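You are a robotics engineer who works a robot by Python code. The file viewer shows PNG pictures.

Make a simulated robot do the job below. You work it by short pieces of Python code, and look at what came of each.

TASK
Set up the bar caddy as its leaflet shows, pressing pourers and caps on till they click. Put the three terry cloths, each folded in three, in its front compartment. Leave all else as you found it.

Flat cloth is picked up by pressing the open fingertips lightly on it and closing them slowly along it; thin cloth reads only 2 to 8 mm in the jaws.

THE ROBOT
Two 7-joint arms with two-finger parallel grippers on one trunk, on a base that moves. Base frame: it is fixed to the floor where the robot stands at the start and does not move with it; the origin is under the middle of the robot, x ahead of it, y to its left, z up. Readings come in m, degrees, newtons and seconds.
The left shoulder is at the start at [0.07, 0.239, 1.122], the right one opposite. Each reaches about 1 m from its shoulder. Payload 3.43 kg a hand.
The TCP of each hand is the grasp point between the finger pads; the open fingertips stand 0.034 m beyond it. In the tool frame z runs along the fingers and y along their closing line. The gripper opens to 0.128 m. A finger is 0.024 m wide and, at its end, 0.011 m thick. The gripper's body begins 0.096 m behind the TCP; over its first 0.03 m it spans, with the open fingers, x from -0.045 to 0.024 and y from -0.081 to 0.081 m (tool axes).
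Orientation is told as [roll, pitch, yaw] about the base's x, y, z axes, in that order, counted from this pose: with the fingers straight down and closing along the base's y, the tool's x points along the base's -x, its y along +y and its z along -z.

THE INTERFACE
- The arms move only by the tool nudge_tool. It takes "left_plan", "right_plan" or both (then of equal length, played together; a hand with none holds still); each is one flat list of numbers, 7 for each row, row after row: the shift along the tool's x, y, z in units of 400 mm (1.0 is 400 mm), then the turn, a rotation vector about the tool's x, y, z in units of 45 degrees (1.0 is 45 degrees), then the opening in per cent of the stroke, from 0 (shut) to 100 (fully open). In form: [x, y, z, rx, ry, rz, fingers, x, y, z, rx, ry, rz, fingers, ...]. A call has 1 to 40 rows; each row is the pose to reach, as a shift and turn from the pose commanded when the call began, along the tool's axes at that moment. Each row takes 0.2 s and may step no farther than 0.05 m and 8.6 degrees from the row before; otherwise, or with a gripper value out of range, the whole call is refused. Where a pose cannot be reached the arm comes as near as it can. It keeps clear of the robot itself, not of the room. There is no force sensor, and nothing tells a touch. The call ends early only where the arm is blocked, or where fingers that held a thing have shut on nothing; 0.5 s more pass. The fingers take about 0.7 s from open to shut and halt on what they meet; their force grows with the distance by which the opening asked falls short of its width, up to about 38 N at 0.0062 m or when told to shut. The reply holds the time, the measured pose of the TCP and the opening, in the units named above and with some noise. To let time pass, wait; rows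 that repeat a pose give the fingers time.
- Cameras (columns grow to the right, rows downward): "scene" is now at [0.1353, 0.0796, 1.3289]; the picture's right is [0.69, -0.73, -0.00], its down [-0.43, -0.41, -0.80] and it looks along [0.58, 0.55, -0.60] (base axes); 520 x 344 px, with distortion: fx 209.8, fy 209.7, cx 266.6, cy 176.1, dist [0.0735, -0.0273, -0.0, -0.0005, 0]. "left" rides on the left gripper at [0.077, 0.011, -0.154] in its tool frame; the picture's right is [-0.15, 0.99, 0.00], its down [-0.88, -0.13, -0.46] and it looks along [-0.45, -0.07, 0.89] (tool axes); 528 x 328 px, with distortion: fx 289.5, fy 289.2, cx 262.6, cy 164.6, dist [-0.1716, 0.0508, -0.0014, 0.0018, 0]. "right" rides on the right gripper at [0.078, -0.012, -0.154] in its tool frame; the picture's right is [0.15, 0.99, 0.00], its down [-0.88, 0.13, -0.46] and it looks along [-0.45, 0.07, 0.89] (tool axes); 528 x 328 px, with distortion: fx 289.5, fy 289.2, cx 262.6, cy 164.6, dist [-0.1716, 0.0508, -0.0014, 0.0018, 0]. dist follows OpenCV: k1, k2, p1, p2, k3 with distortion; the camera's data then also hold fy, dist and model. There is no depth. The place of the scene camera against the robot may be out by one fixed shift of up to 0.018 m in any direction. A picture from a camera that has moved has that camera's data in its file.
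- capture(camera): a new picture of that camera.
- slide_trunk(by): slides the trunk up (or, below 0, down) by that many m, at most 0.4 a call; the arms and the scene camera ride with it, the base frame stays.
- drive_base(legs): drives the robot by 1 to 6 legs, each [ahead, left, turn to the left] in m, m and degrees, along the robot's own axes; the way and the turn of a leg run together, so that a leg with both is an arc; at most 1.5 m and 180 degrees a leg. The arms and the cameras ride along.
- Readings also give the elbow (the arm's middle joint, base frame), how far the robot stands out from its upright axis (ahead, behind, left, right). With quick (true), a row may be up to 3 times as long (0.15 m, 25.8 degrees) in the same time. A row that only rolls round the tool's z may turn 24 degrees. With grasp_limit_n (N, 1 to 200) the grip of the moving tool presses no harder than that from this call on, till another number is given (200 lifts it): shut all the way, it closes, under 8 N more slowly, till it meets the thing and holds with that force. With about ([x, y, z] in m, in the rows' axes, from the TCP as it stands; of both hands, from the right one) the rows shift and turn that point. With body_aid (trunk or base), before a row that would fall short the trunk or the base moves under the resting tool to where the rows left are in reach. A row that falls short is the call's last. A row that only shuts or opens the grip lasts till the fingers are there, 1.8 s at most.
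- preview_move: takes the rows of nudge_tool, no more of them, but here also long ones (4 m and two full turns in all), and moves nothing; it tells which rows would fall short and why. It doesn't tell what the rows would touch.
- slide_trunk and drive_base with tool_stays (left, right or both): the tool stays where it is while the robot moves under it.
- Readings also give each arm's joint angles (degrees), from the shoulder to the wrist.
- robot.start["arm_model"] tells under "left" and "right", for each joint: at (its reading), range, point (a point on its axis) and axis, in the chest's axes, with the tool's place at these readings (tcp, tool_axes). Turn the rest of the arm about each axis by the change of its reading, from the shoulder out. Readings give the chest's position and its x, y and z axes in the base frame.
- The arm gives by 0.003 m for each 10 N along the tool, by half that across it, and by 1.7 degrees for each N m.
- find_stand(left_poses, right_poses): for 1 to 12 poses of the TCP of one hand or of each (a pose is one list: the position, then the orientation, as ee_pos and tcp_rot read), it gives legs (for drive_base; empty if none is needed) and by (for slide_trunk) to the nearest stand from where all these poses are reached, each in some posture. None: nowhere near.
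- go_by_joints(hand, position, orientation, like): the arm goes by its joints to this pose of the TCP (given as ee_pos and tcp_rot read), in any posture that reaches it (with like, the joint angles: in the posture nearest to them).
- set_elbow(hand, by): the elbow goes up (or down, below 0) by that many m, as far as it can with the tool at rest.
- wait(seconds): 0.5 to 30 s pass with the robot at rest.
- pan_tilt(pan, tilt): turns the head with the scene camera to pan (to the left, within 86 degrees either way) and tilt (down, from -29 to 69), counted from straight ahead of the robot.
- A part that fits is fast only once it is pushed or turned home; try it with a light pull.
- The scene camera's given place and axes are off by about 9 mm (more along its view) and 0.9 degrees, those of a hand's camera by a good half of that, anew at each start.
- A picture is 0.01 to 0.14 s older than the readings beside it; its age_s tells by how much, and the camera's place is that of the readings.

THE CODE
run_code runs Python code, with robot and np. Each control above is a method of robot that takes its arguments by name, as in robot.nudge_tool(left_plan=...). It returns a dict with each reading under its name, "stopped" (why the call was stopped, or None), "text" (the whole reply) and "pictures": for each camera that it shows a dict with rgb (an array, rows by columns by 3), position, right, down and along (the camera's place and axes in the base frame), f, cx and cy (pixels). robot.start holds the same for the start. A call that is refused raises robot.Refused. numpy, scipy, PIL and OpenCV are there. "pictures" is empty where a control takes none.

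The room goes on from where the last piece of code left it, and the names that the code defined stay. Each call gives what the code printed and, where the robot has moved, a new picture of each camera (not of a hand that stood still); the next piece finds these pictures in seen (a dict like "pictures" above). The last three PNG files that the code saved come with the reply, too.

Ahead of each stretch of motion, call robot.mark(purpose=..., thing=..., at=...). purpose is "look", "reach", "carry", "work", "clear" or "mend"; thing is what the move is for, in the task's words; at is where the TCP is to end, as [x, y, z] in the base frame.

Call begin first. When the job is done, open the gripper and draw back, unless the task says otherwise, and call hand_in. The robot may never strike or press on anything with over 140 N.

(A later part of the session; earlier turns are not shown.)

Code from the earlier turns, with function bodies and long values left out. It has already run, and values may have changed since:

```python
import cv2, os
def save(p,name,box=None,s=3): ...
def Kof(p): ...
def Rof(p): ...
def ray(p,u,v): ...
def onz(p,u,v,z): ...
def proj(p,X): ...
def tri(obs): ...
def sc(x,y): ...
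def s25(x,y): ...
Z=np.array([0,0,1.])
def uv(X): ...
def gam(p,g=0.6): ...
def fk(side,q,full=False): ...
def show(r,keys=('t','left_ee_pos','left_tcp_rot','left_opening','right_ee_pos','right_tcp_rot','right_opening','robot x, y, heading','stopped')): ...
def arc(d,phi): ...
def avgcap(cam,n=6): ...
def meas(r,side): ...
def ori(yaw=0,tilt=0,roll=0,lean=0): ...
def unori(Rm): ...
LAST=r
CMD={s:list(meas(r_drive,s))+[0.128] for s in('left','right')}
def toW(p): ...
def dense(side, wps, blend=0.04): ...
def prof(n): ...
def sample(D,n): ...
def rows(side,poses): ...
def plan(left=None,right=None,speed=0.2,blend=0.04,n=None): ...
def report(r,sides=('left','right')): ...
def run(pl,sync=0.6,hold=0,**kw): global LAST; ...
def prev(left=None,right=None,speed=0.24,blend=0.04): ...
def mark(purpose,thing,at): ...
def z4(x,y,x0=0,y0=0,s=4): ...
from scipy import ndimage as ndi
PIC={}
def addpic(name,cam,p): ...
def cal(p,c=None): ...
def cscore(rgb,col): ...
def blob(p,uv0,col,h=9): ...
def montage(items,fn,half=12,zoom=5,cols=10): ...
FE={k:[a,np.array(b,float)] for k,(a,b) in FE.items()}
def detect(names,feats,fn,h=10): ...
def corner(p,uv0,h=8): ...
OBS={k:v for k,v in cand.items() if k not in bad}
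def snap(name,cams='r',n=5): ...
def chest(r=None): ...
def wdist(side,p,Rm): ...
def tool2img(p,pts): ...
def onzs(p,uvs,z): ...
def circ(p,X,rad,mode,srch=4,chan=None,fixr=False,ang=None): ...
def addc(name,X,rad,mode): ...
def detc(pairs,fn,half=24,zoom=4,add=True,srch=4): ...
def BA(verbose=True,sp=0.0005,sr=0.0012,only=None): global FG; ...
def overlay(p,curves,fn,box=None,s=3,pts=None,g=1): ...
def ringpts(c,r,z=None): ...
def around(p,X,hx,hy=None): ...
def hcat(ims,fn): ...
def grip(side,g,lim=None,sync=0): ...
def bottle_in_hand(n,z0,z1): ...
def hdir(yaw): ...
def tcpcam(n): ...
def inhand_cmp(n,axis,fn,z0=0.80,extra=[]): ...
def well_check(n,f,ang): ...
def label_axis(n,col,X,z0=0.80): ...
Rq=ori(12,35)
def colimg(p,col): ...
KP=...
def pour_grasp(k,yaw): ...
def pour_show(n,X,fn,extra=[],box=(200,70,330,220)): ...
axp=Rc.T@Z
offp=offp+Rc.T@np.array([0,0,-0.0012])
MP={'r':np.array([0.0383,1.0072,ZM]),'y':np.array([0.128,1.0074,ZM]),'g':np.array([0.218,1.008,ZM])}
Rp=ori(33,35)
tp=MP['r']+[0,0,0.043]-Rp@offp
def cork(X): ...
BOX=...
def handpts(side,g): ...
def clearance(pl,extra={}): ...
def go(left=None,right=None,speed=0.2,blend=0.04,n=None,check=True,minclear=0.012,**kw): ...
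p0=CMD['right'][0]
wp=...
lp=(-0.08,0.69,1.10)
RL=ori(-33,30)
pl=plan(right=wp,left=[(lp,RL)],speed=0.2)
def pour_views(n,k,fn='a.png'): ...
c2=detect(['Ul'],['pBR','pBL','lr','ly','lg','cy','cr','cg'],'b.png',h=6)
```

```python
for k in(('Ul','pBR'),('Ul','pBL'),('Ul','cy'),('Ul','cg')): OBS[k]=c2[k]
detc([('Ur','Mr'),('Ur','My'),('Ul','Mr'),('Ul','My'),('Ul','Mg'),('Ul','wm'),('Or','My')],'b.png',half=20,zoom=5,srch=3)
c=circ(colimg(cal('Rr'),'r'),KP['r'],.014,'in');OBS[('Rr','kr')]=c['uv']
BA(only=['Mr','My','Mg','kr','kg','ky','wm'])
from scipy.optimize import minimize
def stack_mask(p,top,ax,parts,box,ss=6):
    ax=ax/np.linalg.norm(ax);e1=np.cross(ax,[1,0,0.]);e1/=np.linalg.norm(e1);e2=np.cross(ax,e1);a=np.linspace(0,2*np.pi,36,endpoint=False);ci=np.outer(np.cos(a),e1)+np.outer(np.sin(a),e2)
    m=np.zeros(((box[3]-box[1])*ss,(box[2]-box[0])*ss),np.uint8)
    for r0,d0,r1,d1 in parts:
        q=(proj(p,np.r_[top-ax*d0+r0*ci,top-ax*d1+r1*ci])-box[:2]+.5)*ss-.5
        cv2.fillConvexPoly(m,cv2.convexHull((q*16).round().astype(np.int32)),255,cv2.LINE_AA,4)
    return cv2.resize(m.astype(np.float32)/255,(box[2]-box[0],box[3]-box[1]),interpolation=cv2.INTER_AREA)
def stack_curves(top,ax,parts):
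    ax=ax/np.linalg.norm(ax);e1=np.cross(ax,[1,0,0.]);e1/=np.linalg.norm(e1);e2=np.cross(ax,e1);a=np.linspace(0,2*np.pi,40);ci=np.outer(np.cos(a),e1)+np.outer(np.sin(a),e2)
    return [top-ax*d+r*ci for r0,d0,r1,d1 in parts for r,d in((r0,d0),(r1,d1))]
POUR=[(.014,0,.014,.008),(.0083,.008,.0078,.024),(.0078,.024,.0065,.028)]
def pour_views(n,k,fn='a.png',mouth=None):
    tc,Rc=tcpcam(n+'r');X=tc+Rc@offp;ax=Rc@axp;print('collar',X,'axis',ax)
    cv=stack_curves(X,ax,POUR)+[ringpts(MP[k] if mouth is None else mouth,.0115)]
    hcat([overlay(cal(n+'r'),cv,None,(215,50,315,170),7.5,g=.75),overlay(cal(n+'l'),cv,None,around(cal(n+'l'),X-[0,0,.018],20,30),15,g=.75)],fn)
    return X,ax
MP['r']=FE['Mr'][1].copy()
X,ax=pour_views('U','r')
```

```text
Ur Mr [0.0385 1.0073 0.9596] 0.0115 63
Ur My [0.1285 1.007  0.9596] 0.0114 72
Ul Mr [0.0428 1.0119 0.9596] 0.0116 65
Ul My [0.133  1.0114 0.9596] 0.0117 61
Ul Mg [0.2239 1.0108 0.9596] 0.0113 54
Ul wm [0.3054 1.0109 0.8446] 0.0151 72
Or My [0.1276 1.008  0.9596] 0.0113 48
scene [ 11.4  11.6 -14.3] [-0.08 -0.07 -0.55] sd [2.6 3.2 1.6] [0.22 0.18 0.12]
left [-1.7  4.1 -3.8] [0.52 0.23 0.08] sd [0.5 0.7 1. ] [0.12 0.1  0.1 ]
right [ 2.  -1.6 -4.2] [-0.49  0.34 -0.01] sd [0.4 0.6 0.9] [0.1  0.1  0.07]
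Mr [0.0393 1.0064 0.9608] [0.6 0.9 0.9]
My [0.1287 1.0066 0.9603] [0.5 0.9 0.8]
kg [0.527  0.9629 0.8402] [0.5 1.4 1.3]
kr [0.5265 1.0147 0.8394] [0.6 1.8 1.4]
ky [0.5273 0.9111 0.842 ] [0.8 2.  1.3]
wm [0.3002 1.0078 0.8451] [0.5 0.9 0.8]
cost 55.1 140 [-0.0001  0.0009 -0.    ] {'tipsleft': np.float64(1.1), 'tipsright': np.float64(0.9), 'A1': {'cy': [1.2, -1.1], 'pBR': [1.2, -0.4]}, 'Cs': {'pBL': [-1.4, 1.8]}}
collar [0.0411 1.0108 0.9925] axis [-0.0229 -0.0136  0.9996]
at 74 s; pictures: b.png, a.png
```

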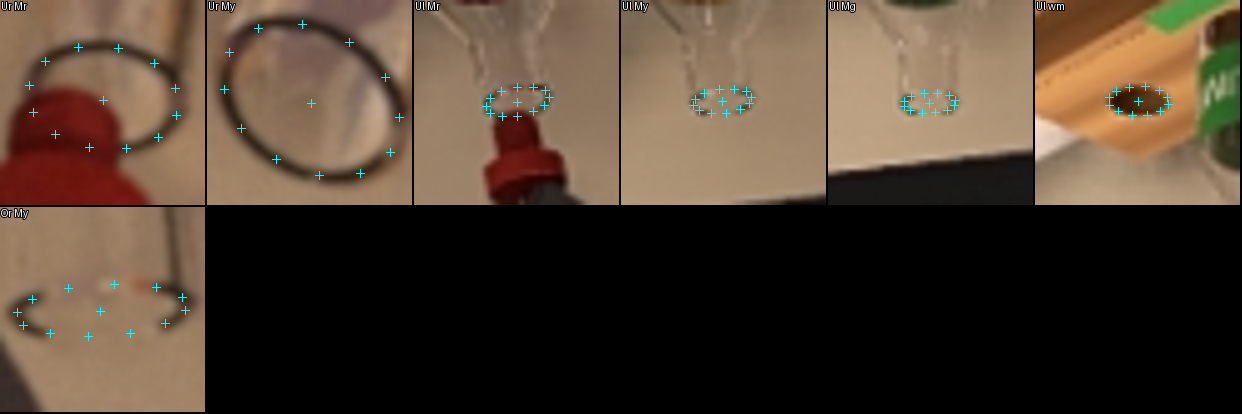

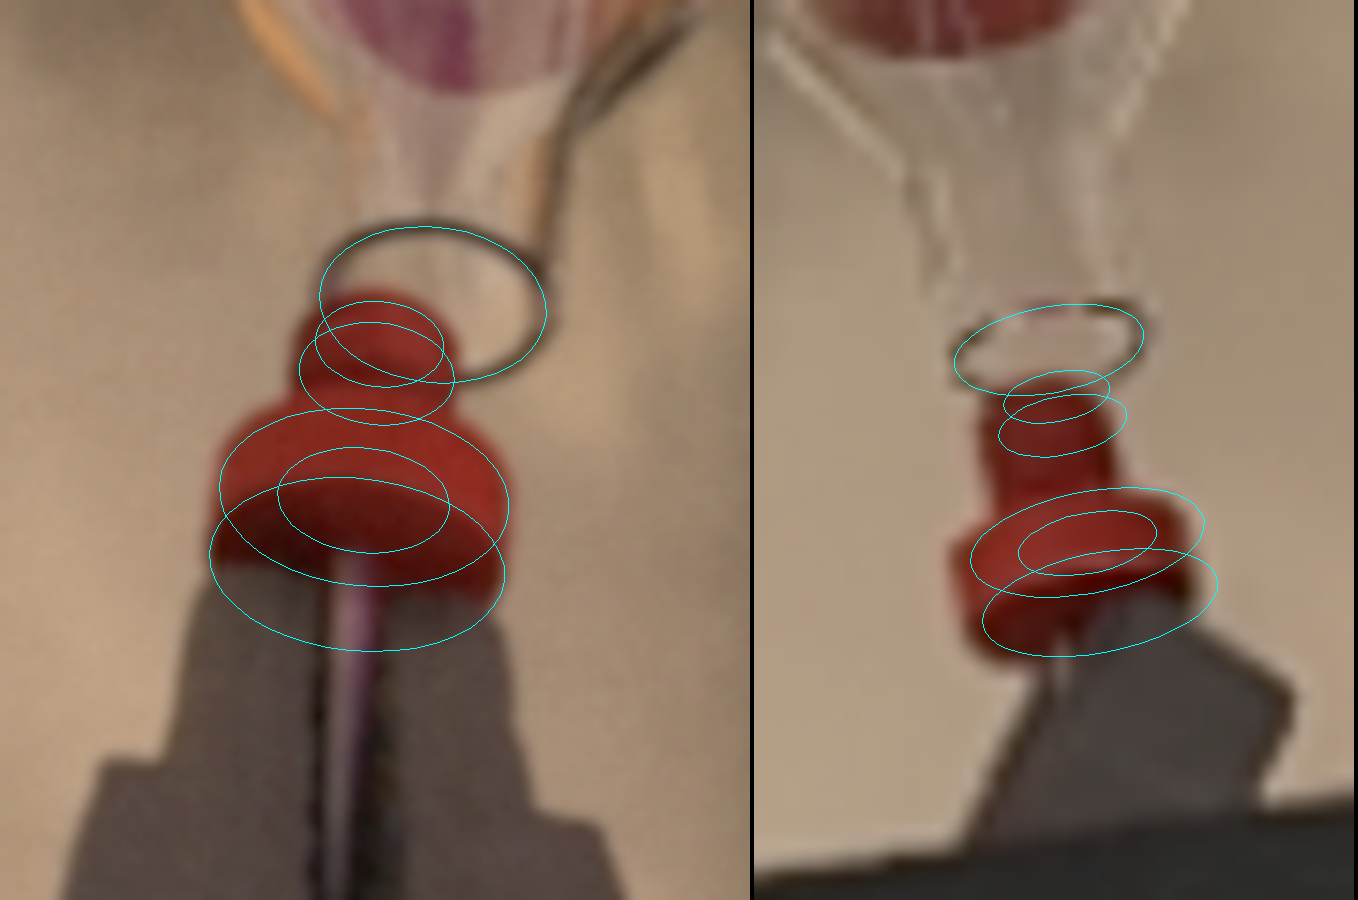

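```python
def fit_stack(names,col,top,ax,parts,fit_tilt=True,free=None,verbose=True):
    D=[]
    for n in names:
        p=cal(n);q=proj(p,np.concatenate(stack_curves(top,ax,parts)));box=tuple(np.r_[np.floor(q.min(0))-5,np.ceil(q.max(0))+6].astype(int))
        x=(p['rgb'][box[1]:box[3],box[0]:box[2]].astype(float))
        sc_=cscore(x,col);m0=stack_mask(p,top,ax,parts,box)
        fg=np.median(sc_[ndi.binary_erosion(m0>.9,iterations=2)&(sc_>np.percentile(sc_,60))]);bg=np.median(sc_[m0<.01])
        al=(sc_-bg)/(fg-bg)
        lum=x.mean(-1);bl=np.percentile(lum[m0<.01],70)
        fin=(al<0.4)&(lum<0.62*bl)&(np.abs(x[...,0]-x[...,2])<0.3*lum+4)
        fin=ndi.binary_dilation(ndi.binary_opening(fin),iterations=2)
        # coverage by projecting colour on the local line background -> object
        core=al>0.85;back=(al<0.12)&~fin
        def fill(m):
            i=ndi.distance_transform_edt(~m,return_distances=False,return_indices=True);return x[i[0],i[1]]
        F=fill(ndi.binary_erosion(core,iterations=1));Bk=fill(ndi.binary_erosion(back,iterations=1))
        lin=lambda v:(v/255)**1.0
        a=np.clip(((lin(x)-lin(Bk))*(lin(F)-lin(Bk))).sum(-1)/(((lin(F)-lin(Bk))**2).sum(-1)+1e-5),0,1);a[ndi.binary_erosion(core)]=1;a[al<0.05]=0
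        D.append((p,box,a,~fin,1.0 if p['cam']=='right' else 0.6))
    def unpack(x):
        return top+x[:3]*1e-3,(ax+np.r_[x[3:5]*0.03,0]) if fit_tilt else ax,[(r0+x[5]*1e-3,d0-x[5]*1e-3,r1+x[5]*1e-3,d1+x[5]*1e-3) for r0,d0,r1,d1 in parts]
    def res(x):
        t,a_,pp=unpack(x);return np.concatenate([((ndi.gaussian_filter(stack_mask(p,t,a_,pp,b,8),sg)-a)*w).ravel() for p,b,a,w,sg in D]+[x[3:5]*0.3,x[:3]*0.02,x[5:]*0.3])
    x=np.zeros(6)
    for it in range(8):
        r0=res(x);J=np.stack([(res(x+np.eye(6)[i]*.25)-res(x-np.eye(6)[i]*.25))/.5 for i in range(6)],1);dx=-np.linalg.lstsq(J,r0,rcond=None)[0];x+=dx
        if np.abs(dx).max()<.02: break
    t,a_,pp=unpack(x)
    if verbose: print('fit shift mm',x[:3],'axis',a_/np.linalg.norm(a_),'grow',x[5])
    return t,a_/np.linalg.norm(a_)
t,a_=fit_stack(['Ur','Ul'],'r',X,ax,POUR)
m,e=tri([(cal(n),*OBS[(n,'Mr')]) for n in('Ur','Ul')]);print(t,m,e)
tc,Rc=tcpcam('Ur');print('in hand',Rc.T@(t-tc),offp,Rc.T@a_,axp)
offp_old=offp.copy();offp=Rc.T@(t-tc);axp0=axp.copy();axp=Rc.T@a_
X,ax=pour_views('U','r',mouth=m)
```

```text
fit shift mm [ 1.7292 -2.1879 -1.0638] axis [-0.0458  0.0068  0.9989] grow -0.5088124136993938
[0.0428 1.0086 0.9914] [0.0393 1.0064 0.9609] [0.0001, 0.0001]
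in hand [ 0.015  -0.0003  0.0363] [ 0.0121 -0.      0.037 ] [-0.5964  0.0084 -0.8027] [-0.5724  0.0001 -0.82  ]
collar [0.0428 1.0086 0.9914] axis [-0.0458  0.0068  0.9989]
at 74 s; pictures: a.png
```

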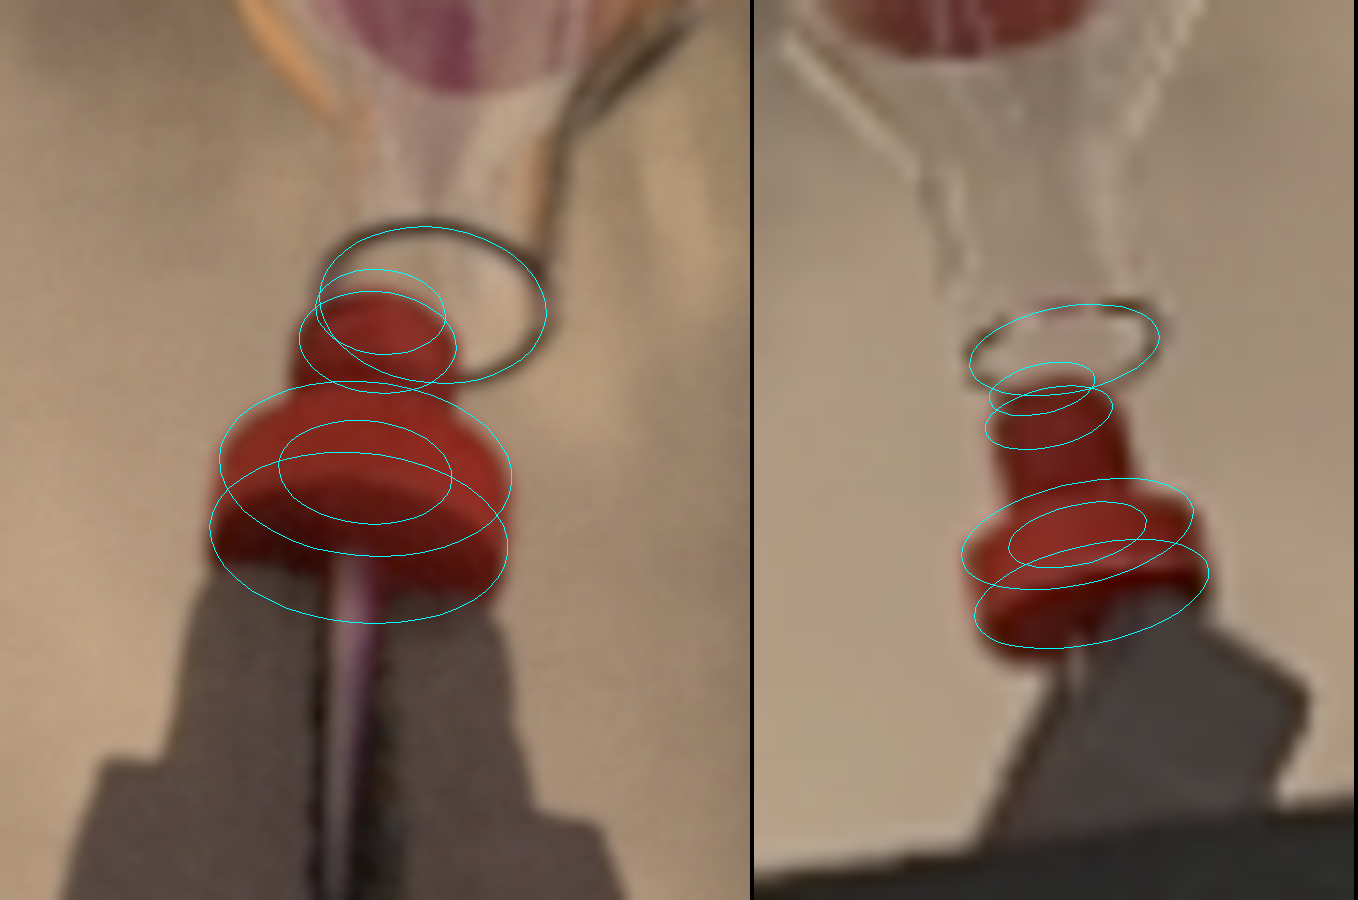

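```python
offp=offp+Rc.T@np.array([0,0,0.0022]);offp[1]=0;axp=np.array([-0.585,0,-0.811]);print(offp)
Rp=ori(33,35.8);bias=CMD['right'][0]-tcpcam('Ur')[0];print(bias)
def ptarget(m,h): return m+[0,0,0.008+h]-Rp@offp+bias
mark('work','red pourer',ptarget(m,0.012))
r=go(right=[(ptarget(m,0.0255),Rp),(ptarget(m,0.022),),(ptarget(m,0.013),)],speed=0.02,blend=0.002,sync=0)
snap('V','rl')
X,ax=pour_views('V','r',mouth=m)
```

```text
[0.0137 0.     0.0345]
[-0.      0.0011 -0.0001]
clearance {('right', 'rackU'): 0.036}
t 76.5 rows 9
right at [0.0441 0.9991 1.0181] {'yaw': np.float64(33.0), 'tilt': np.float64(35.4), 'lean': np.float64(0.0)} open 0.0057 | cmd err [-0.0768 -0.8524  0.3717] elbow [0.43 0.75 1.23] q [88.2, -11.9, -91.8, 60.6, 64.3, -61.2, 46.1]
collar [0.0392 1.0054 0.9821] axis [-0.0043  0.0062  0.9999]
at 76 s; pictures: scene, right, a.png
```

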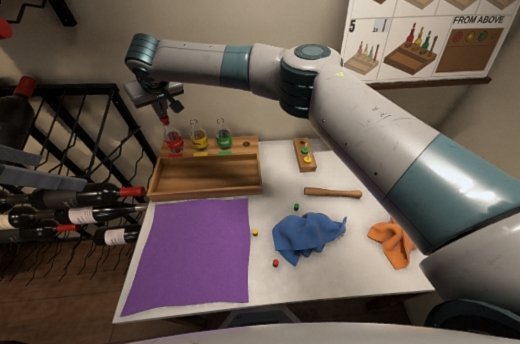

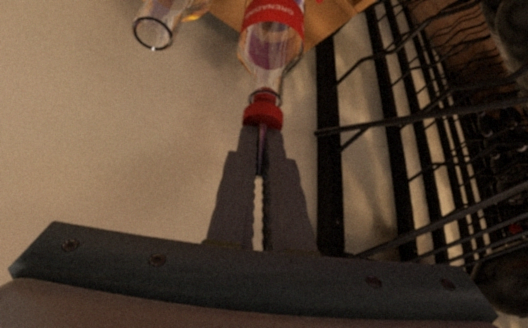

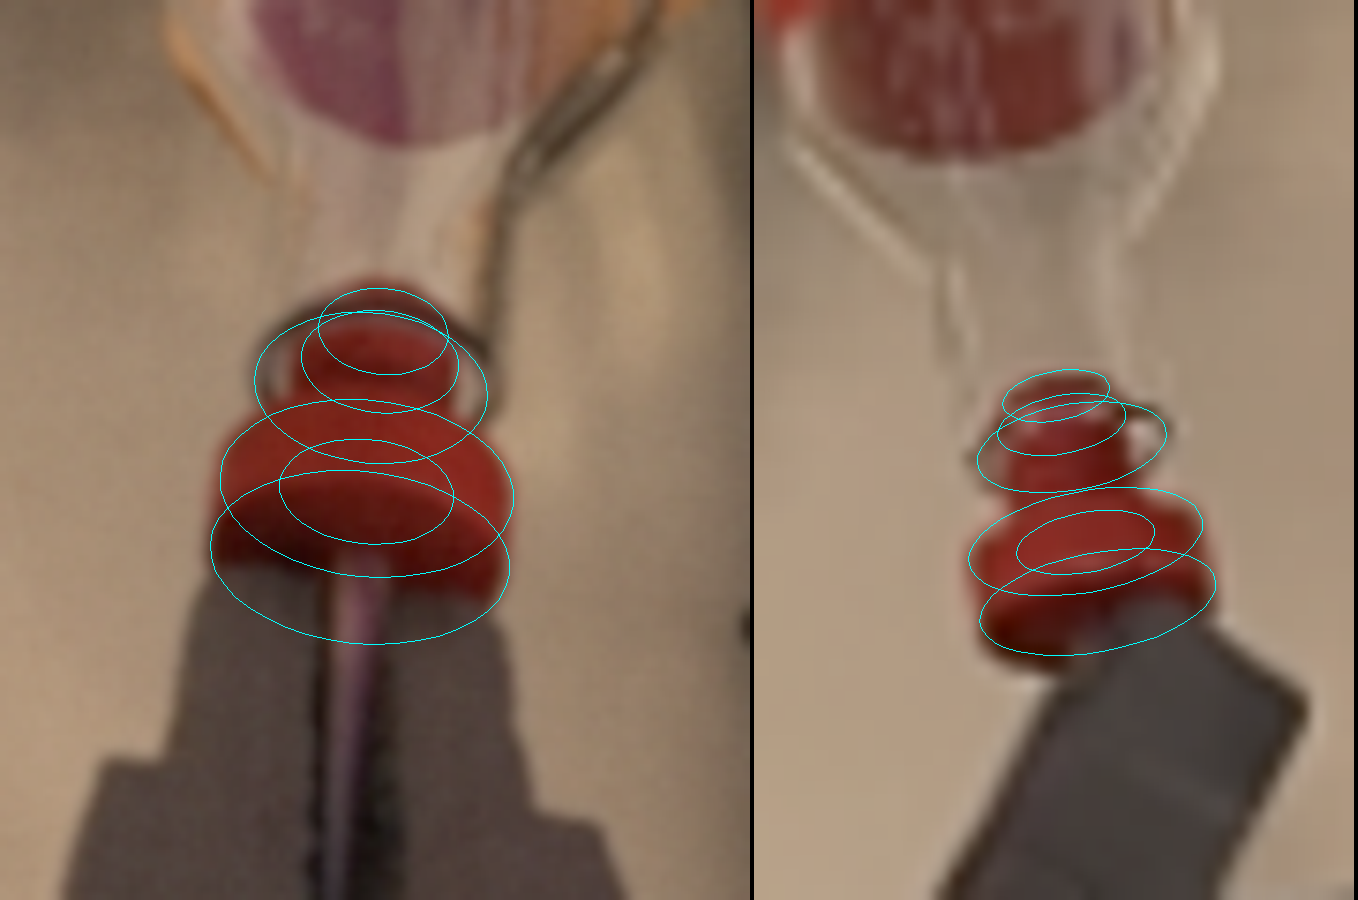

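```python
base0=ptarget(m,0)+[0,0.0005,0]
def press(base,d,yaw,speed=0.02):
    return go(right=[(base,),(base+[0,0,-d]+0.27*d*hdir(yaw),)],speed=speed,blend=0.002,sync=0,hold=1)
mark('work','red pourer',base0)
r=press(base0,0.007,33)
print('flush z',base0[2])
snap('W','rl')
X,ax=pour_views('W','r',mouth=m)
```

```text
clearance {('right', 'rackU'): 0.042}
t 78.3 rows 9
right at [0.0434 0.9999 1.0059] {'yaw': np.float64(33.02), 'tilt': np.float64(35.4), 'lean': np.float64(0.16)} open 0.0057 | cmd err [ 0.2998 -2.1226  8.1717] elbow [0.43 0.75 1.22] q [86.9, -12.4, -92.0, 59.2, 63.7, -60.3, 45.4]
flush z 1.0047283052405707
collar [0.0385 1.0062 0.9699] axis [-0.0015  0.0072  0.9999]
at 78 s; pictures: scene, right, a.png
```

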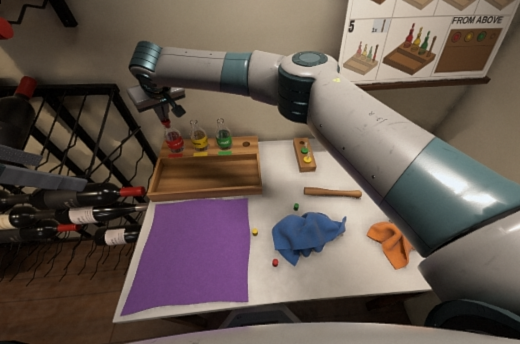

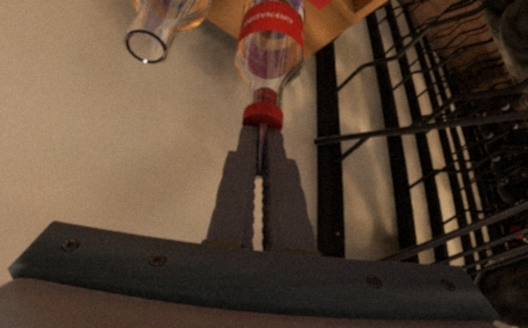

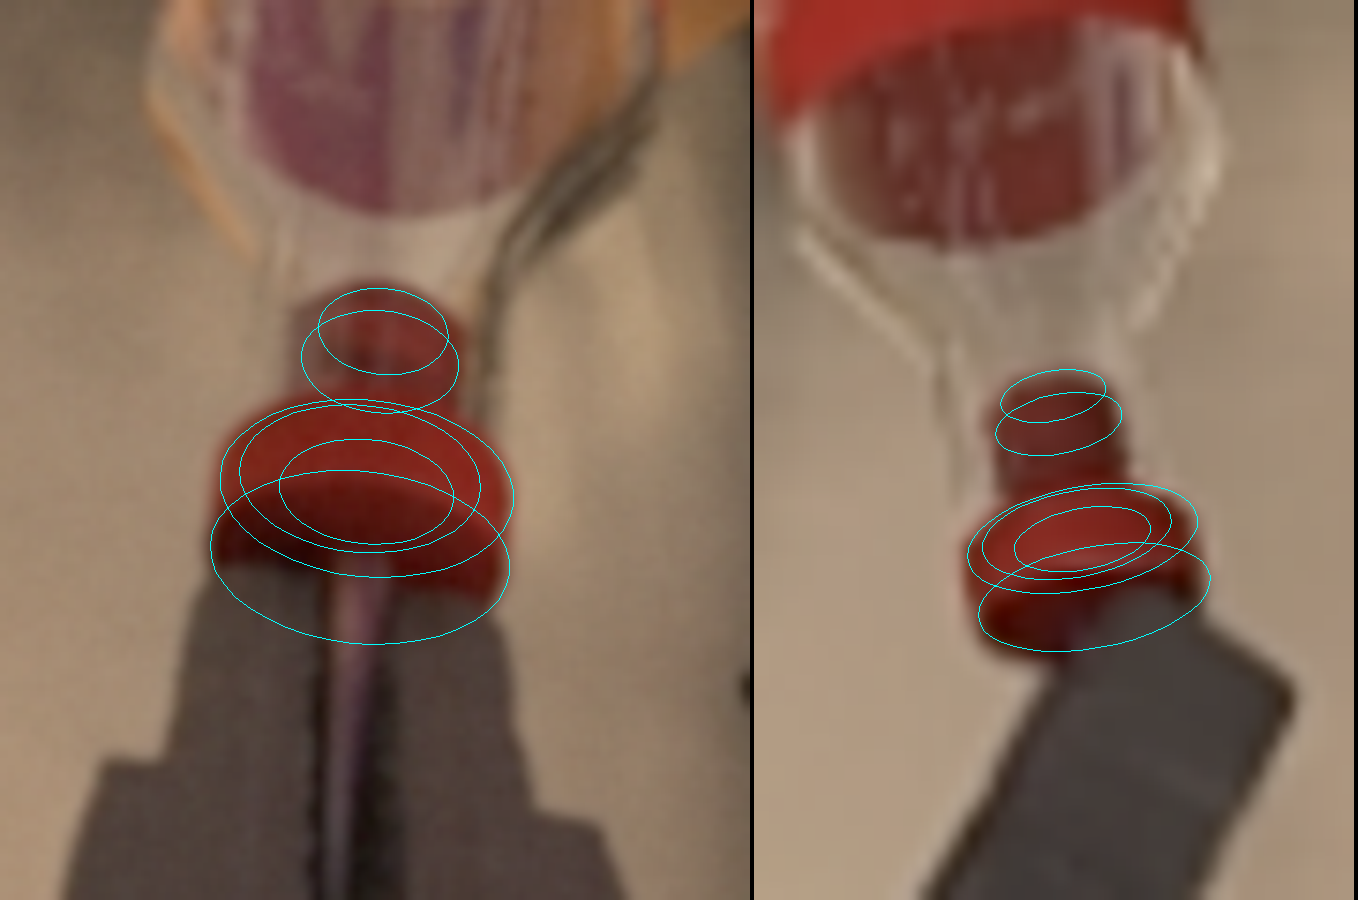

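```python
def lab_centroid(n,k):
    p=cal(n);X=MP[k]-[0,0,0.078];return blob(p,proj(p,X)[0],k,20)
def pull_view(n0,n1,k,fn='a.png'):
    p=cal(n0+'l');b=around(p,MP[k]-[0,0,.03],26,62);cv=[ringpts(MP[k],.028,.8625),ringpts(MP[k],.028,.9025)]
    hcat([overlay(cal(n+'l'),cv,None,b,6,g=.75) for n in(n0,n1)]+[overlay(cal(n+'r'),[],None,(220,0,320,170),4.3,g=.75) for n in(n1,)],fn)
    print('label px',lab_centroid(n0+'l',k),lab_centroid(n1+'l',k),'expected per mm',(proj(p,MP[k]-[0,0,.077])-proj(p,MP[k]-[0,0,.078]))[0])
zf=1.0059
mark('work','red pourer',[*base0[:2],zf+.006])
r=go(right=[((*base0[:2],zf+.006),)],speed=0.03,sync=0)
snap('X','rl');pull_view('W','X','r')
```

```text
clearance {('right', 'rackU'): 0.045}
t 79.5 rows 4
right at [0.0439 0.9997 1.0114] {'yaw': np.float64(32.94), 'tilt': np.float64(35.3), 'lean': np.float64(-0.08)} open 0.0057 | cmd err [-0.2464 -0.6659 -0.5   ] elbow [0.43 0.75 1.22] q [87.4, -12.1, -91.6, 60.1, 63.6, -61.2, 45.8]
label px [311.6214 153.827 ] [311.8417 157.1174] expected per mm [0.085  0.4166]
at 80 s; pictures: scene, right, a.png
```

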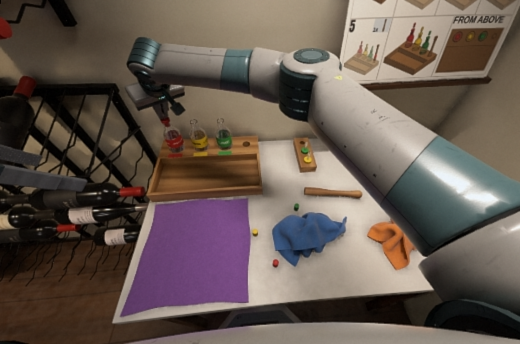

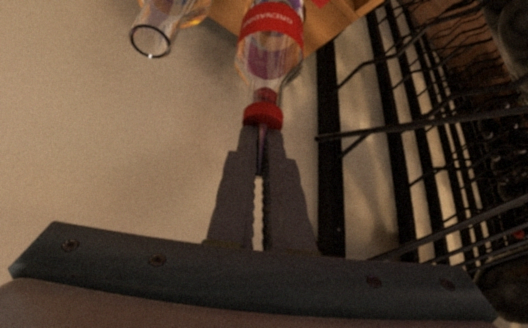

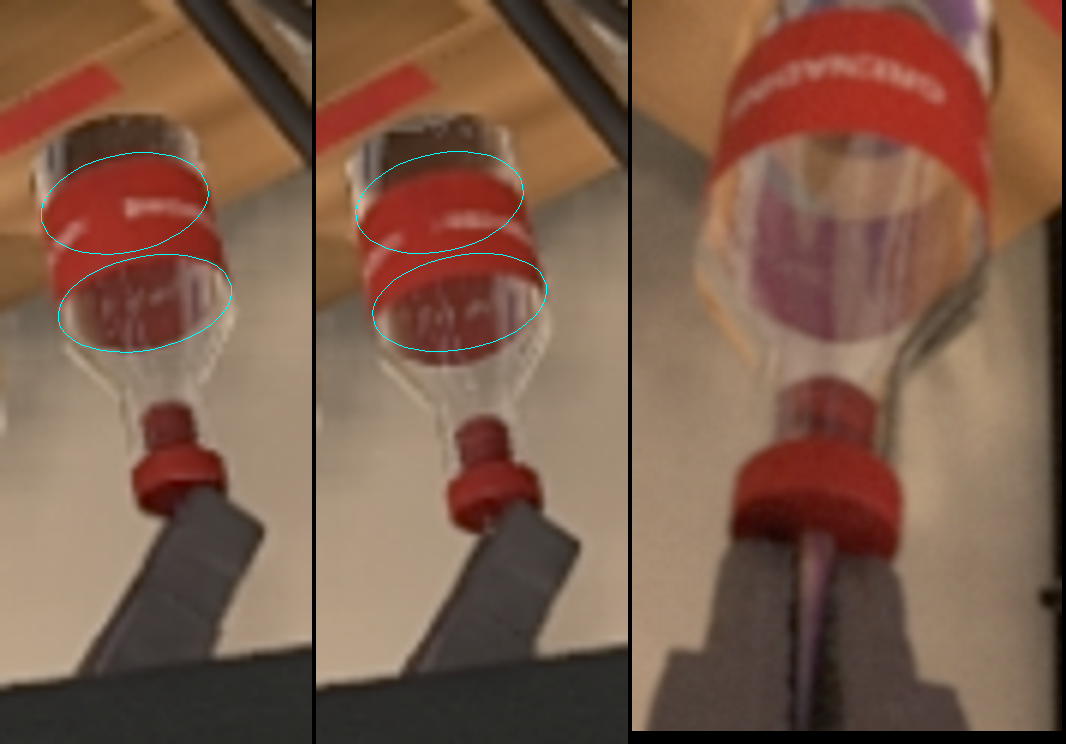

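```python
r=go(right=[((*base0[:2],zf-.0005),)],speed=0.03,sync=0)
mark('clear','red pourer',[0.08,0.95,1.05])
r=grip('right',0.034)
ZK=0.8415
KP['y']=np.array([0.5274,0.9116,ZK]);KP['g']=onz(cal('Qr'),*OBS[('Qr','kg')],ZK);print(KP)
gp=pour_grasp('y',12);pre=gp+[0,0,0.035]-0.012*hdir(12)
mark('reach','yellow pourer',pre)
a=CMD['right'][0]-0.05*hdir(33)+[0,0,0.04]
r=go(right=[(a,),((0.25,0.90,1.03),),((0.50,0.875,0.96),Rq),(pre,)],speed=0.22,blend=0.06)
snap('Y','rl')
p=cal('Yr');c=circ(colimg(p,'y'),KP['y'],.014,'in');print(c['X'],c['r'],c['n'])
hcat([pour_show('Yr',KP['y'],None,box=(200,30,330,180)),overlay(cal('Yl'),[],None,(225,140,345,250),7,g=.75)],'a.png')
```

```text
clearance {('right', 'rackU'): 0.046}
t 80.2 rows 2
right at [0.0441 1.0003 1.0061] {'yaw': np.float64(33.06), 'tilt': np.float64(35.2), 'lean': np.float64(0.08)} open 0.0057 | cmd err [-0.0253 -0.1452  0.7   ] elbow [0.43 0.75 1.22] q [86.9, -12.1, -91.6, 60.0, 63.4, -60.9, 45.7]
t 80.8 rows 1
right at [0.0438 1.0003 1.0059] {'yaw': np.float64(33.03), 'tilt': np.float64(35.5), 'lean': np.float64(-0.24)} open 0.0338 | cmd err [-0.3784 -0.0721  0.5   ] elbow [0.43 0.75 1.22] q [86.9, -12.1, -91.8, 60.1, 62.9, -60.8, 46.0]
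{'r': array([0.5267, 1.0139, 0.84  ]), 'g': array([0.5274, 0.9618, 0.8415]), 'y': array([0.5274, 0.9116, 0.8415])}
clearance {('right', 'shelf'): 0.041, ('right', 'rackU'): 0.048}
t 85.1 rows 16
right at [0.5321 0.8899 0.9145] {'yaw': np.float64(12.24), 'tilt': np.float64(34.8), 'lean': np.float64(-0.08)} open 0.0338 | cmd err [ 0.1624 -0.4553  1.5   ] elbow [0.86 0.62 1.18] q [80.5, 50.7, -99.9, 120.9, 42.1, -63.4, 71.0]
[0.5271 0.9125 0.8415] 0.014384028235193623 66
at 85 s; pictures: scene, right, a.png
```

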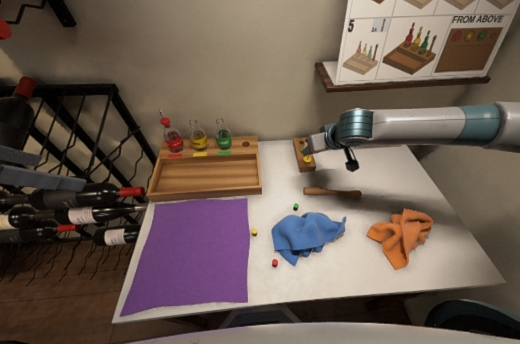

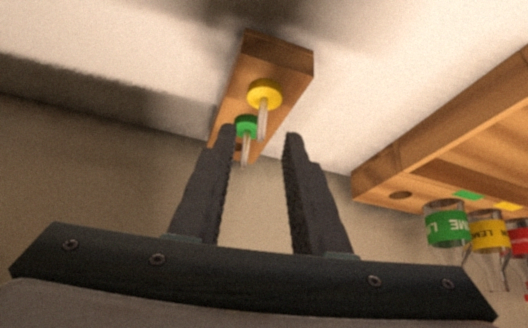

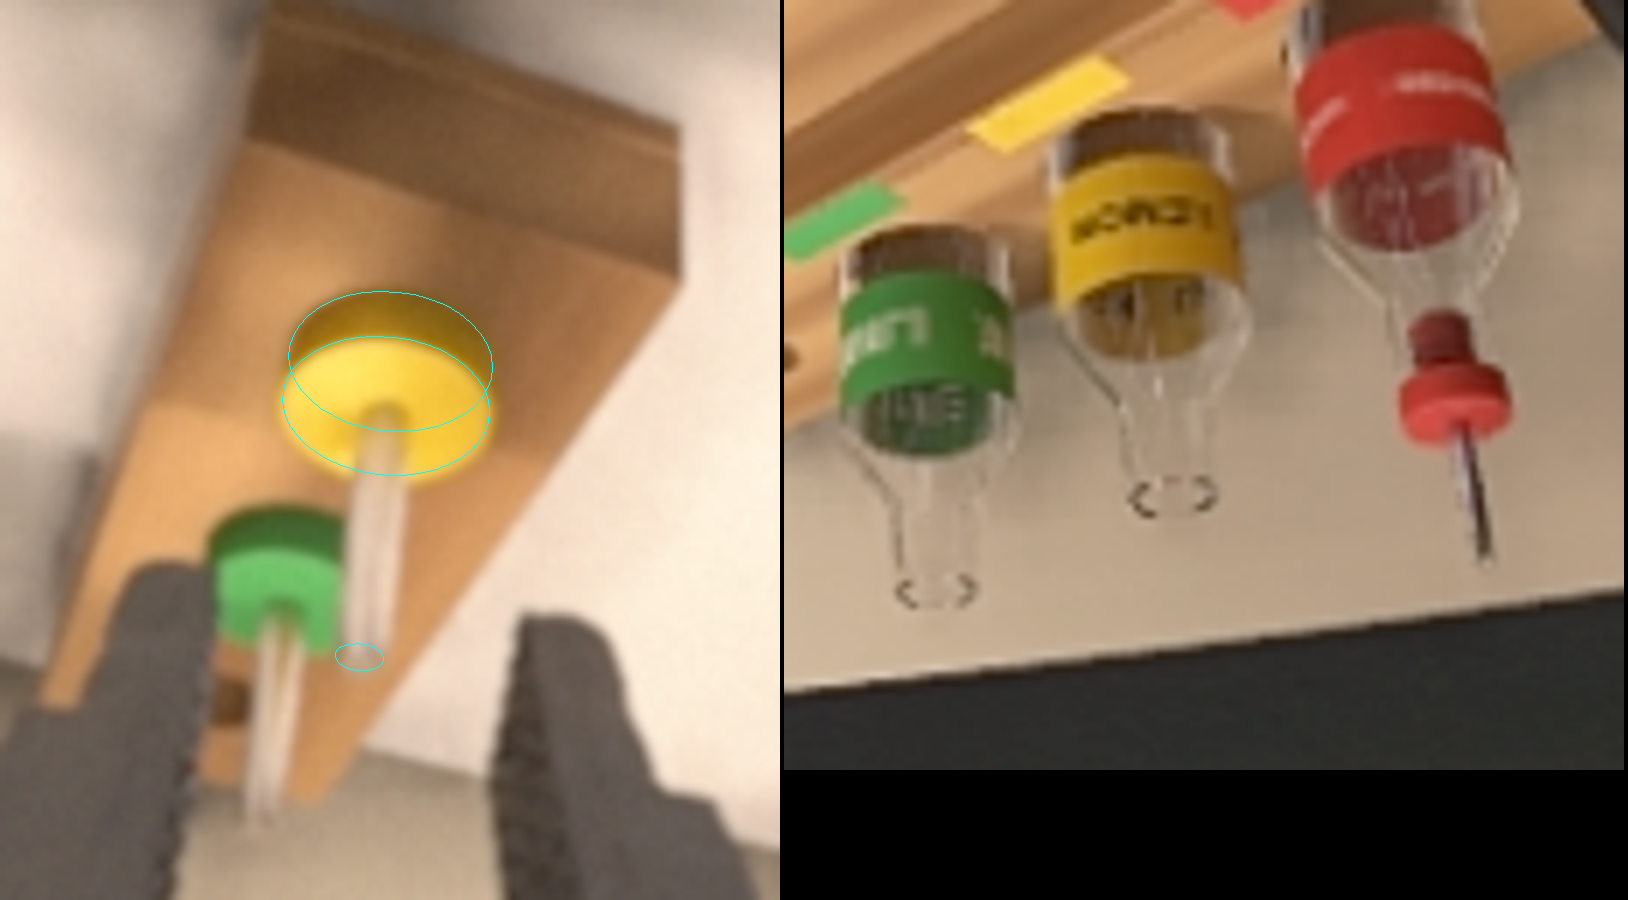

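```python
ZK=0.842;KP['y']=onz(cal('Yr'),*c['uv'],ZK);print(KP['y'])
def take_pourer(k,n,yaw=12):
    global offp,axp
    gp=pour_grasp(k,yaw)+[0,0.0005,0];mark('reach',NAME[k]+' pourer',gp)
    r=go(right=[(gp+[0,0,0.012],),(gp,ori(yaw,35),0.03)],speed=0.08)
    snap(n,'r');p=cal(n+'r');c=circ(colimg(p,k),KP[k],.014,'in');tc,Rc=tcpcam(n+'r');o=Rc.T@(c['X']-tc);print('collar',c['X'],c['n'],'in hand',o)
    assert abs(o[1])<0.002 and abs(o[0]-.0125)<0.003 and c['n']>40
    z0=meas(LAST,'right')[0][2];r=grip('right',0,200);o[1]=0;offp=o;axp=Rc.T@Z
    assert 0.004<r['right_opening']<0.008
NAME={'r':'red','y':'yellow','g':'green'}
take_pourer('y','Z')
MP['y']=FE['My'][1].copy()+[0,0,0.0005]
Rp=ori(22,35);tp=MP['y']+[0,0,0.036]-Rp@offp
mark('carry','yellow pourer',tp);p0=CMD['right'][0]
r=go(right=[(p0+[0,0,0.05],),((0.44,0.89,1.0),),((0.31,0.95,1.06),),((tp[0]+0.03,tp[1]-0.005,1.06),Rp),(tp,)],speed=0.2,blend=0.02)
snap('a1','rl')
X,ax=pour_views('a1','y')
```

```text
[0.5272 0.912  0.842 ]
t 86.5 rows 4
right at [0.5286 0.9028 0.8788] {'yaw': np.float64(12.24), 'tilt': np.float64(34.7), 'lean': np.float64(-0.08)} open 0.0307 | cmd err [-0.6501 -0.1124  0.3   ] elbow [0.85 0.63 1.16] q [76.7, 48.7, -100.2, 116.4, 39.0, -60.7, 70.8]
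collar [0.5278 0.9123 0.842 ] 70 in hand [ 0.0129 -0.0014  0.036 ]
t 87.1 rows 1
right at [0.5289 0.9029 0.879 ] {'yaw': np.float64(11.69), 'tilt': np.float64(34.7), 'lean': np.float64(-0.16)} open 0.0057 | cmd err [ 0.0556 -0.0253  0.32  ] elbow [0.85 0.63 1.16] q [76.7, 48.6, -100.0, 116.4, 38.9, -61.2, 71.3]
clearance {('right', 'shelf'): 0.033, ('right', 'leaflet'): 0.048}
t 91.2 rows 16
right at [0.1329 0.9986 1.0335] {'yaw': np.float64(21.7), 'tilt': np.float64(35.2), 'lean': np.float64(0.0)} open 0.0057 | cmd err [ 0.4155  1.3369 -0.2172] elbow [0.51 0.76 1.24] q [90.1, -1.8, -91.9, 75.7, 59.8, -69.2, 61.7]
collar [0.1288 1.0073 0.9967] axis [ 0.005  -0.0073  1.    ]
at 91 s; pictures: scene, right, a.png
```

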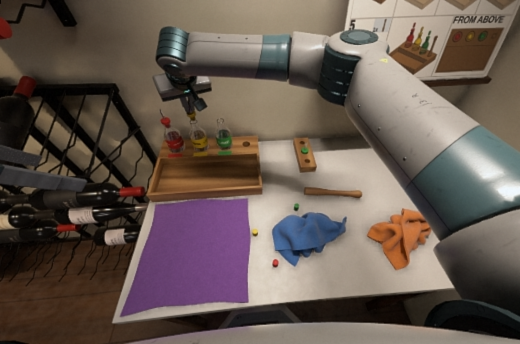

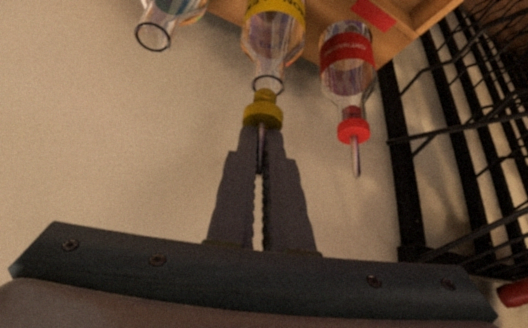

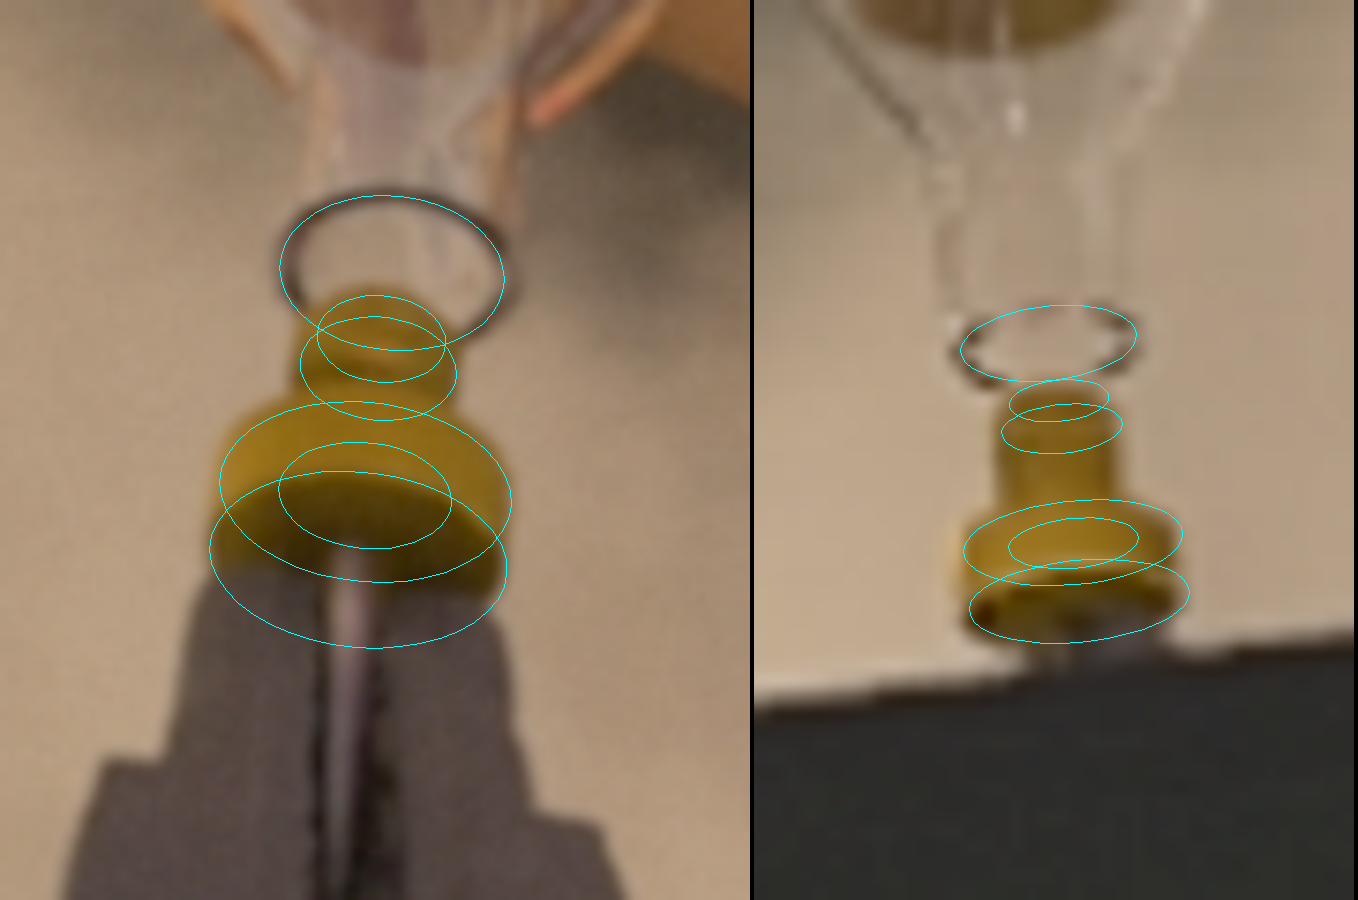

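```python
p0=CMD['right'][0]+[-0.0005,0.0002,0];zf=p0[2]-(0.9971-0.9699);base0=np.r_[p0[:2],zf];print(zf)
mark('work','yellow pourer',base0)
r=press(base0,0.008,22,speed=0.03)
snap('a2','rl');X,ax=pour_views('a2','y')
```

```text
1.006386874024742
t 93.7 rows 10
right at [0.132  0.9984 1.0072] {'yaw': np.float64(21.7), 'tilt': np.float64(35.2), 'lean': np.float64(0.0)} open 0.0057 | cmd err [ 0.5659 -1.8197  8.8131] elbow [0.5  0.76 1.22] q [87.7, -2.2, -92.8, 74.6, 57.9, -67.6, 61.8]
collar [0.1281 1.007  0.9704] axis [ 0.0053 -0.007   1.    ]
at 94 s; pictures: scene, right, a.png
```

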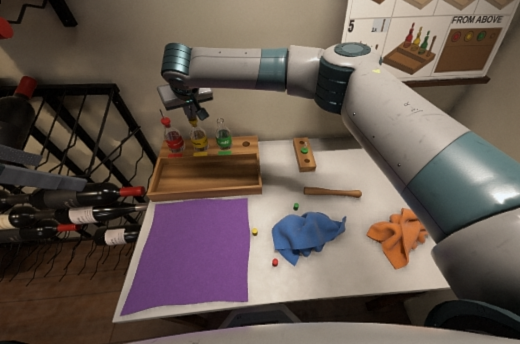

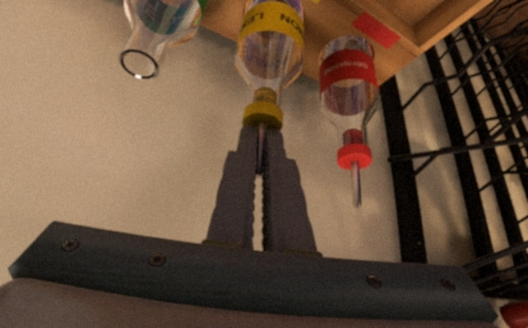

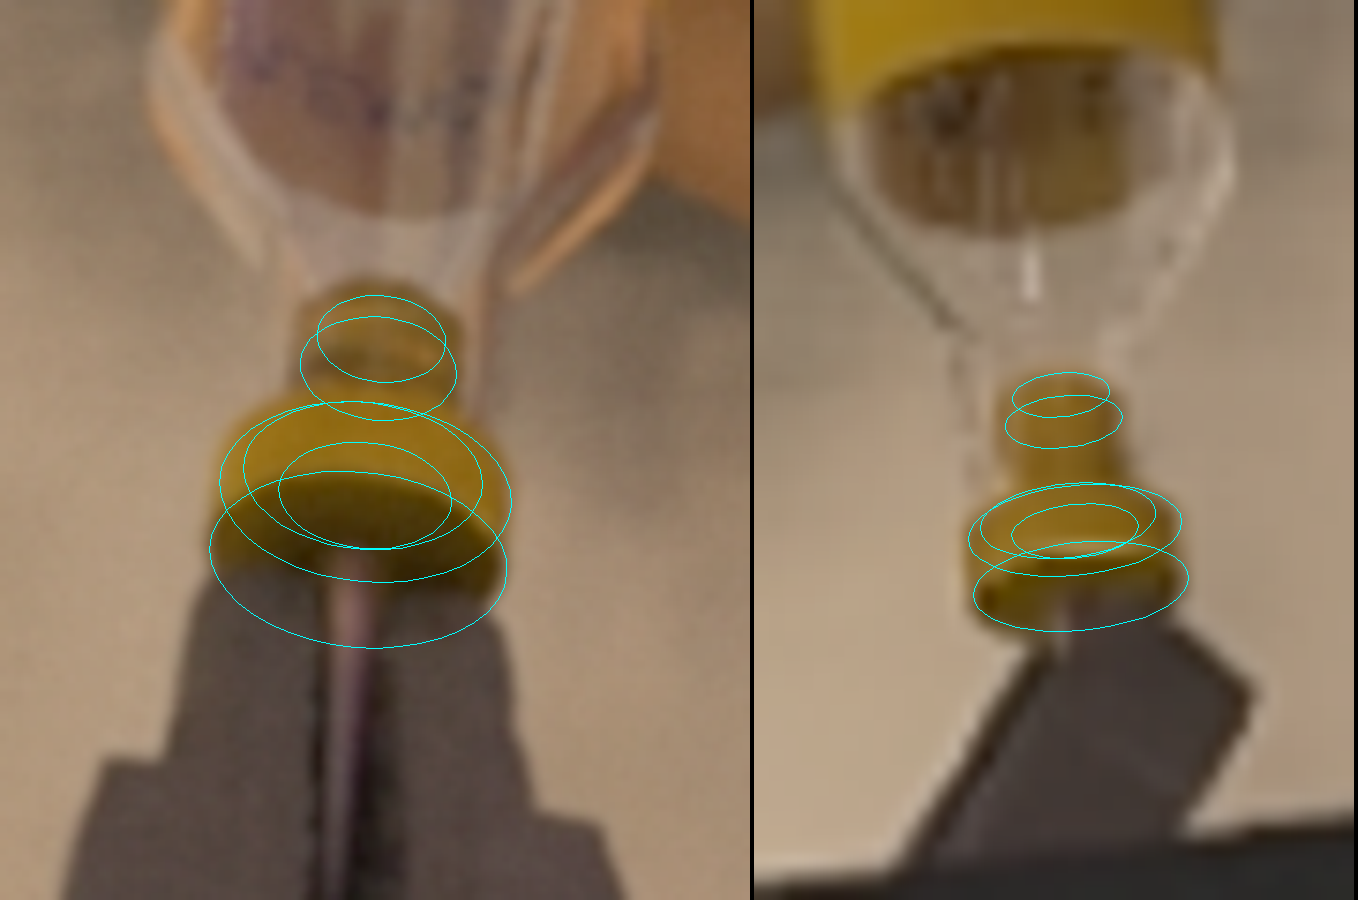

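```python
zf=1.0070
r=go(right=[((*base0[:2],zf+.006),)],speed=0.03,sync=0)
snap('a3','rl');pull_view('a2','a3','y')
```

```text
t 94.9 rows 4
right at [0.1334 0.9988 1.0128] {'yaw': np.float64(21.8), 'tilt': np.float64(35.1), 'lean': np.float64(0.0)} open 0.0057 | cmd err [ 1.1298  0.5221 -0.2   ] elbow [0.51 0.76 1.23] q [88.6, -1.8, -93.1, 75.4, 58.6, -67.8, 62.2]
label px [275.2538 171.7234] [275.1474 174.1966] expected per mm [0.0457 0.4031]
at 95 s; pictures: scene, right, a.png
```

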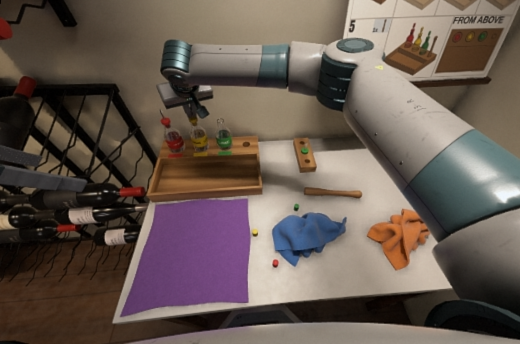

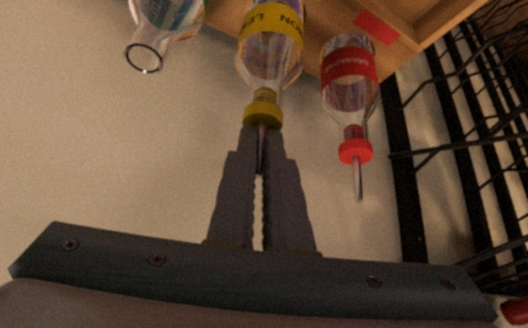

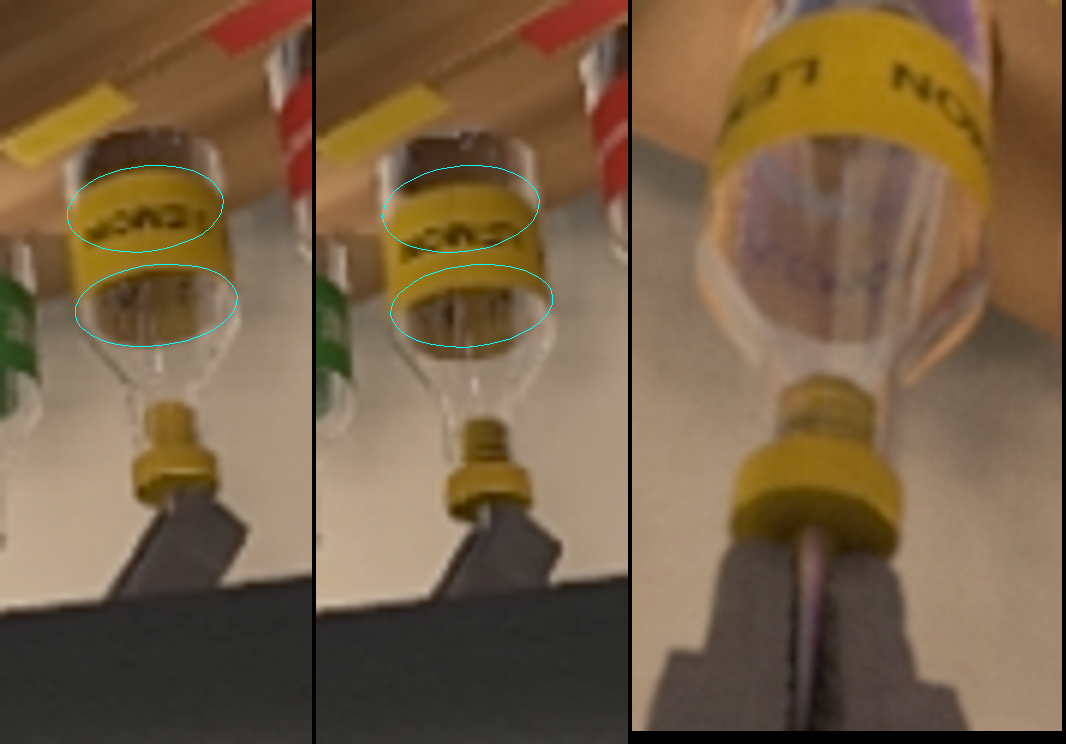

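```python
r=go(right=[((*base0[:2],zf-.0005),)],speed=0.03,sync=0)
mark('clear','yellow pourer',[0.15,0.95,1.05])
r=grip('right',0.034)
KP['g']=(onz(cal('Qr'),*OBS[('Qr','kg')],ZK)+onz(cal('Ir'),*OBS[('Ir','kg')],ZK))/2;print(KP['g'])
gp=pour_grasp('g',-12);pre=gp+[0,0,0.035]-0.012*hdir(-12)
mark('reach','green pourer',pre)
a=CMD['right'][0]-0.05*hdir(22)+[0,0,0.04]
RL=ori(-33,37);lp=(-0.075,0.695,1.115)
r=go(right=[(a,),((0.30,0.91,1.03),),((0.49,0.915,0.945),ori(-12,35)),(pre,)],left=[(lp,RL)],speed=0.22,blend=0.06)
snap('b0','rl')
p=cal('b0r');c=circ(colimg(p,'g'),KP['g'],.014,'in');print(c['X'],c['r'],c['n'])
hcat([pour_show('b0r',KP['g'],None,box=(200,30,330,180)),overlay(cal('b0l'),[],None,(225,110,345,230),7,g=.75)],'a.png')
```

```text
t 95.7 rows 2
right at [0.1327 0.9987 1.0074] {'yaw': np.float64(21.8), 'tilt': np.float64(35.0), 'lean': np.float64(0.0)} open 0.0057 | cmd err [0.4985 0.4827 0.9   ] elbow [0.51 0.76 1.23] q [88.1, -1.9, -93.3, 75.2, 58.2, -67.6, 62.3]
t 96.3 rows 1
right at [0.1323 0.9988 1.0072] {'yaw': np.float64(21.74), 'tilt': np.float64(35.0), 'lean': np.float64(-0.08)} open 0.0338 | cmd err [0.0527 0.5183 0.7   ] elbow [0.5  0.76 1.23] q [88.1, -2.0, -93.3, 75.1, 58.2, -67.6, 62.2]
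[0.5271 0.9614 0.842 ]
clearance {('left', 'rackU'): 0.01, ('left', 'rackL'): 0.033, ('right', 'shelf'): 0.042}
Traceback (most recent call last):
  File "code54", line 10, in <module>
    r=go(right=[(a,),((0.30,0.91,1.03),),((0.49,0.915,0.945),ori(-12,35)),(pre,)],left=[(lp,RL)],speed=0.22,blend=0.06)
  File "code42", line 27, in go
    if cl and min(cl.values())<minclear: raise RuntimeError('too near')
                                         ^^^^^^^^^^^^^^^^^^^^^^^^^^^^^^
RuntimeError: too near
at 96 s; pictures: scene, right
```

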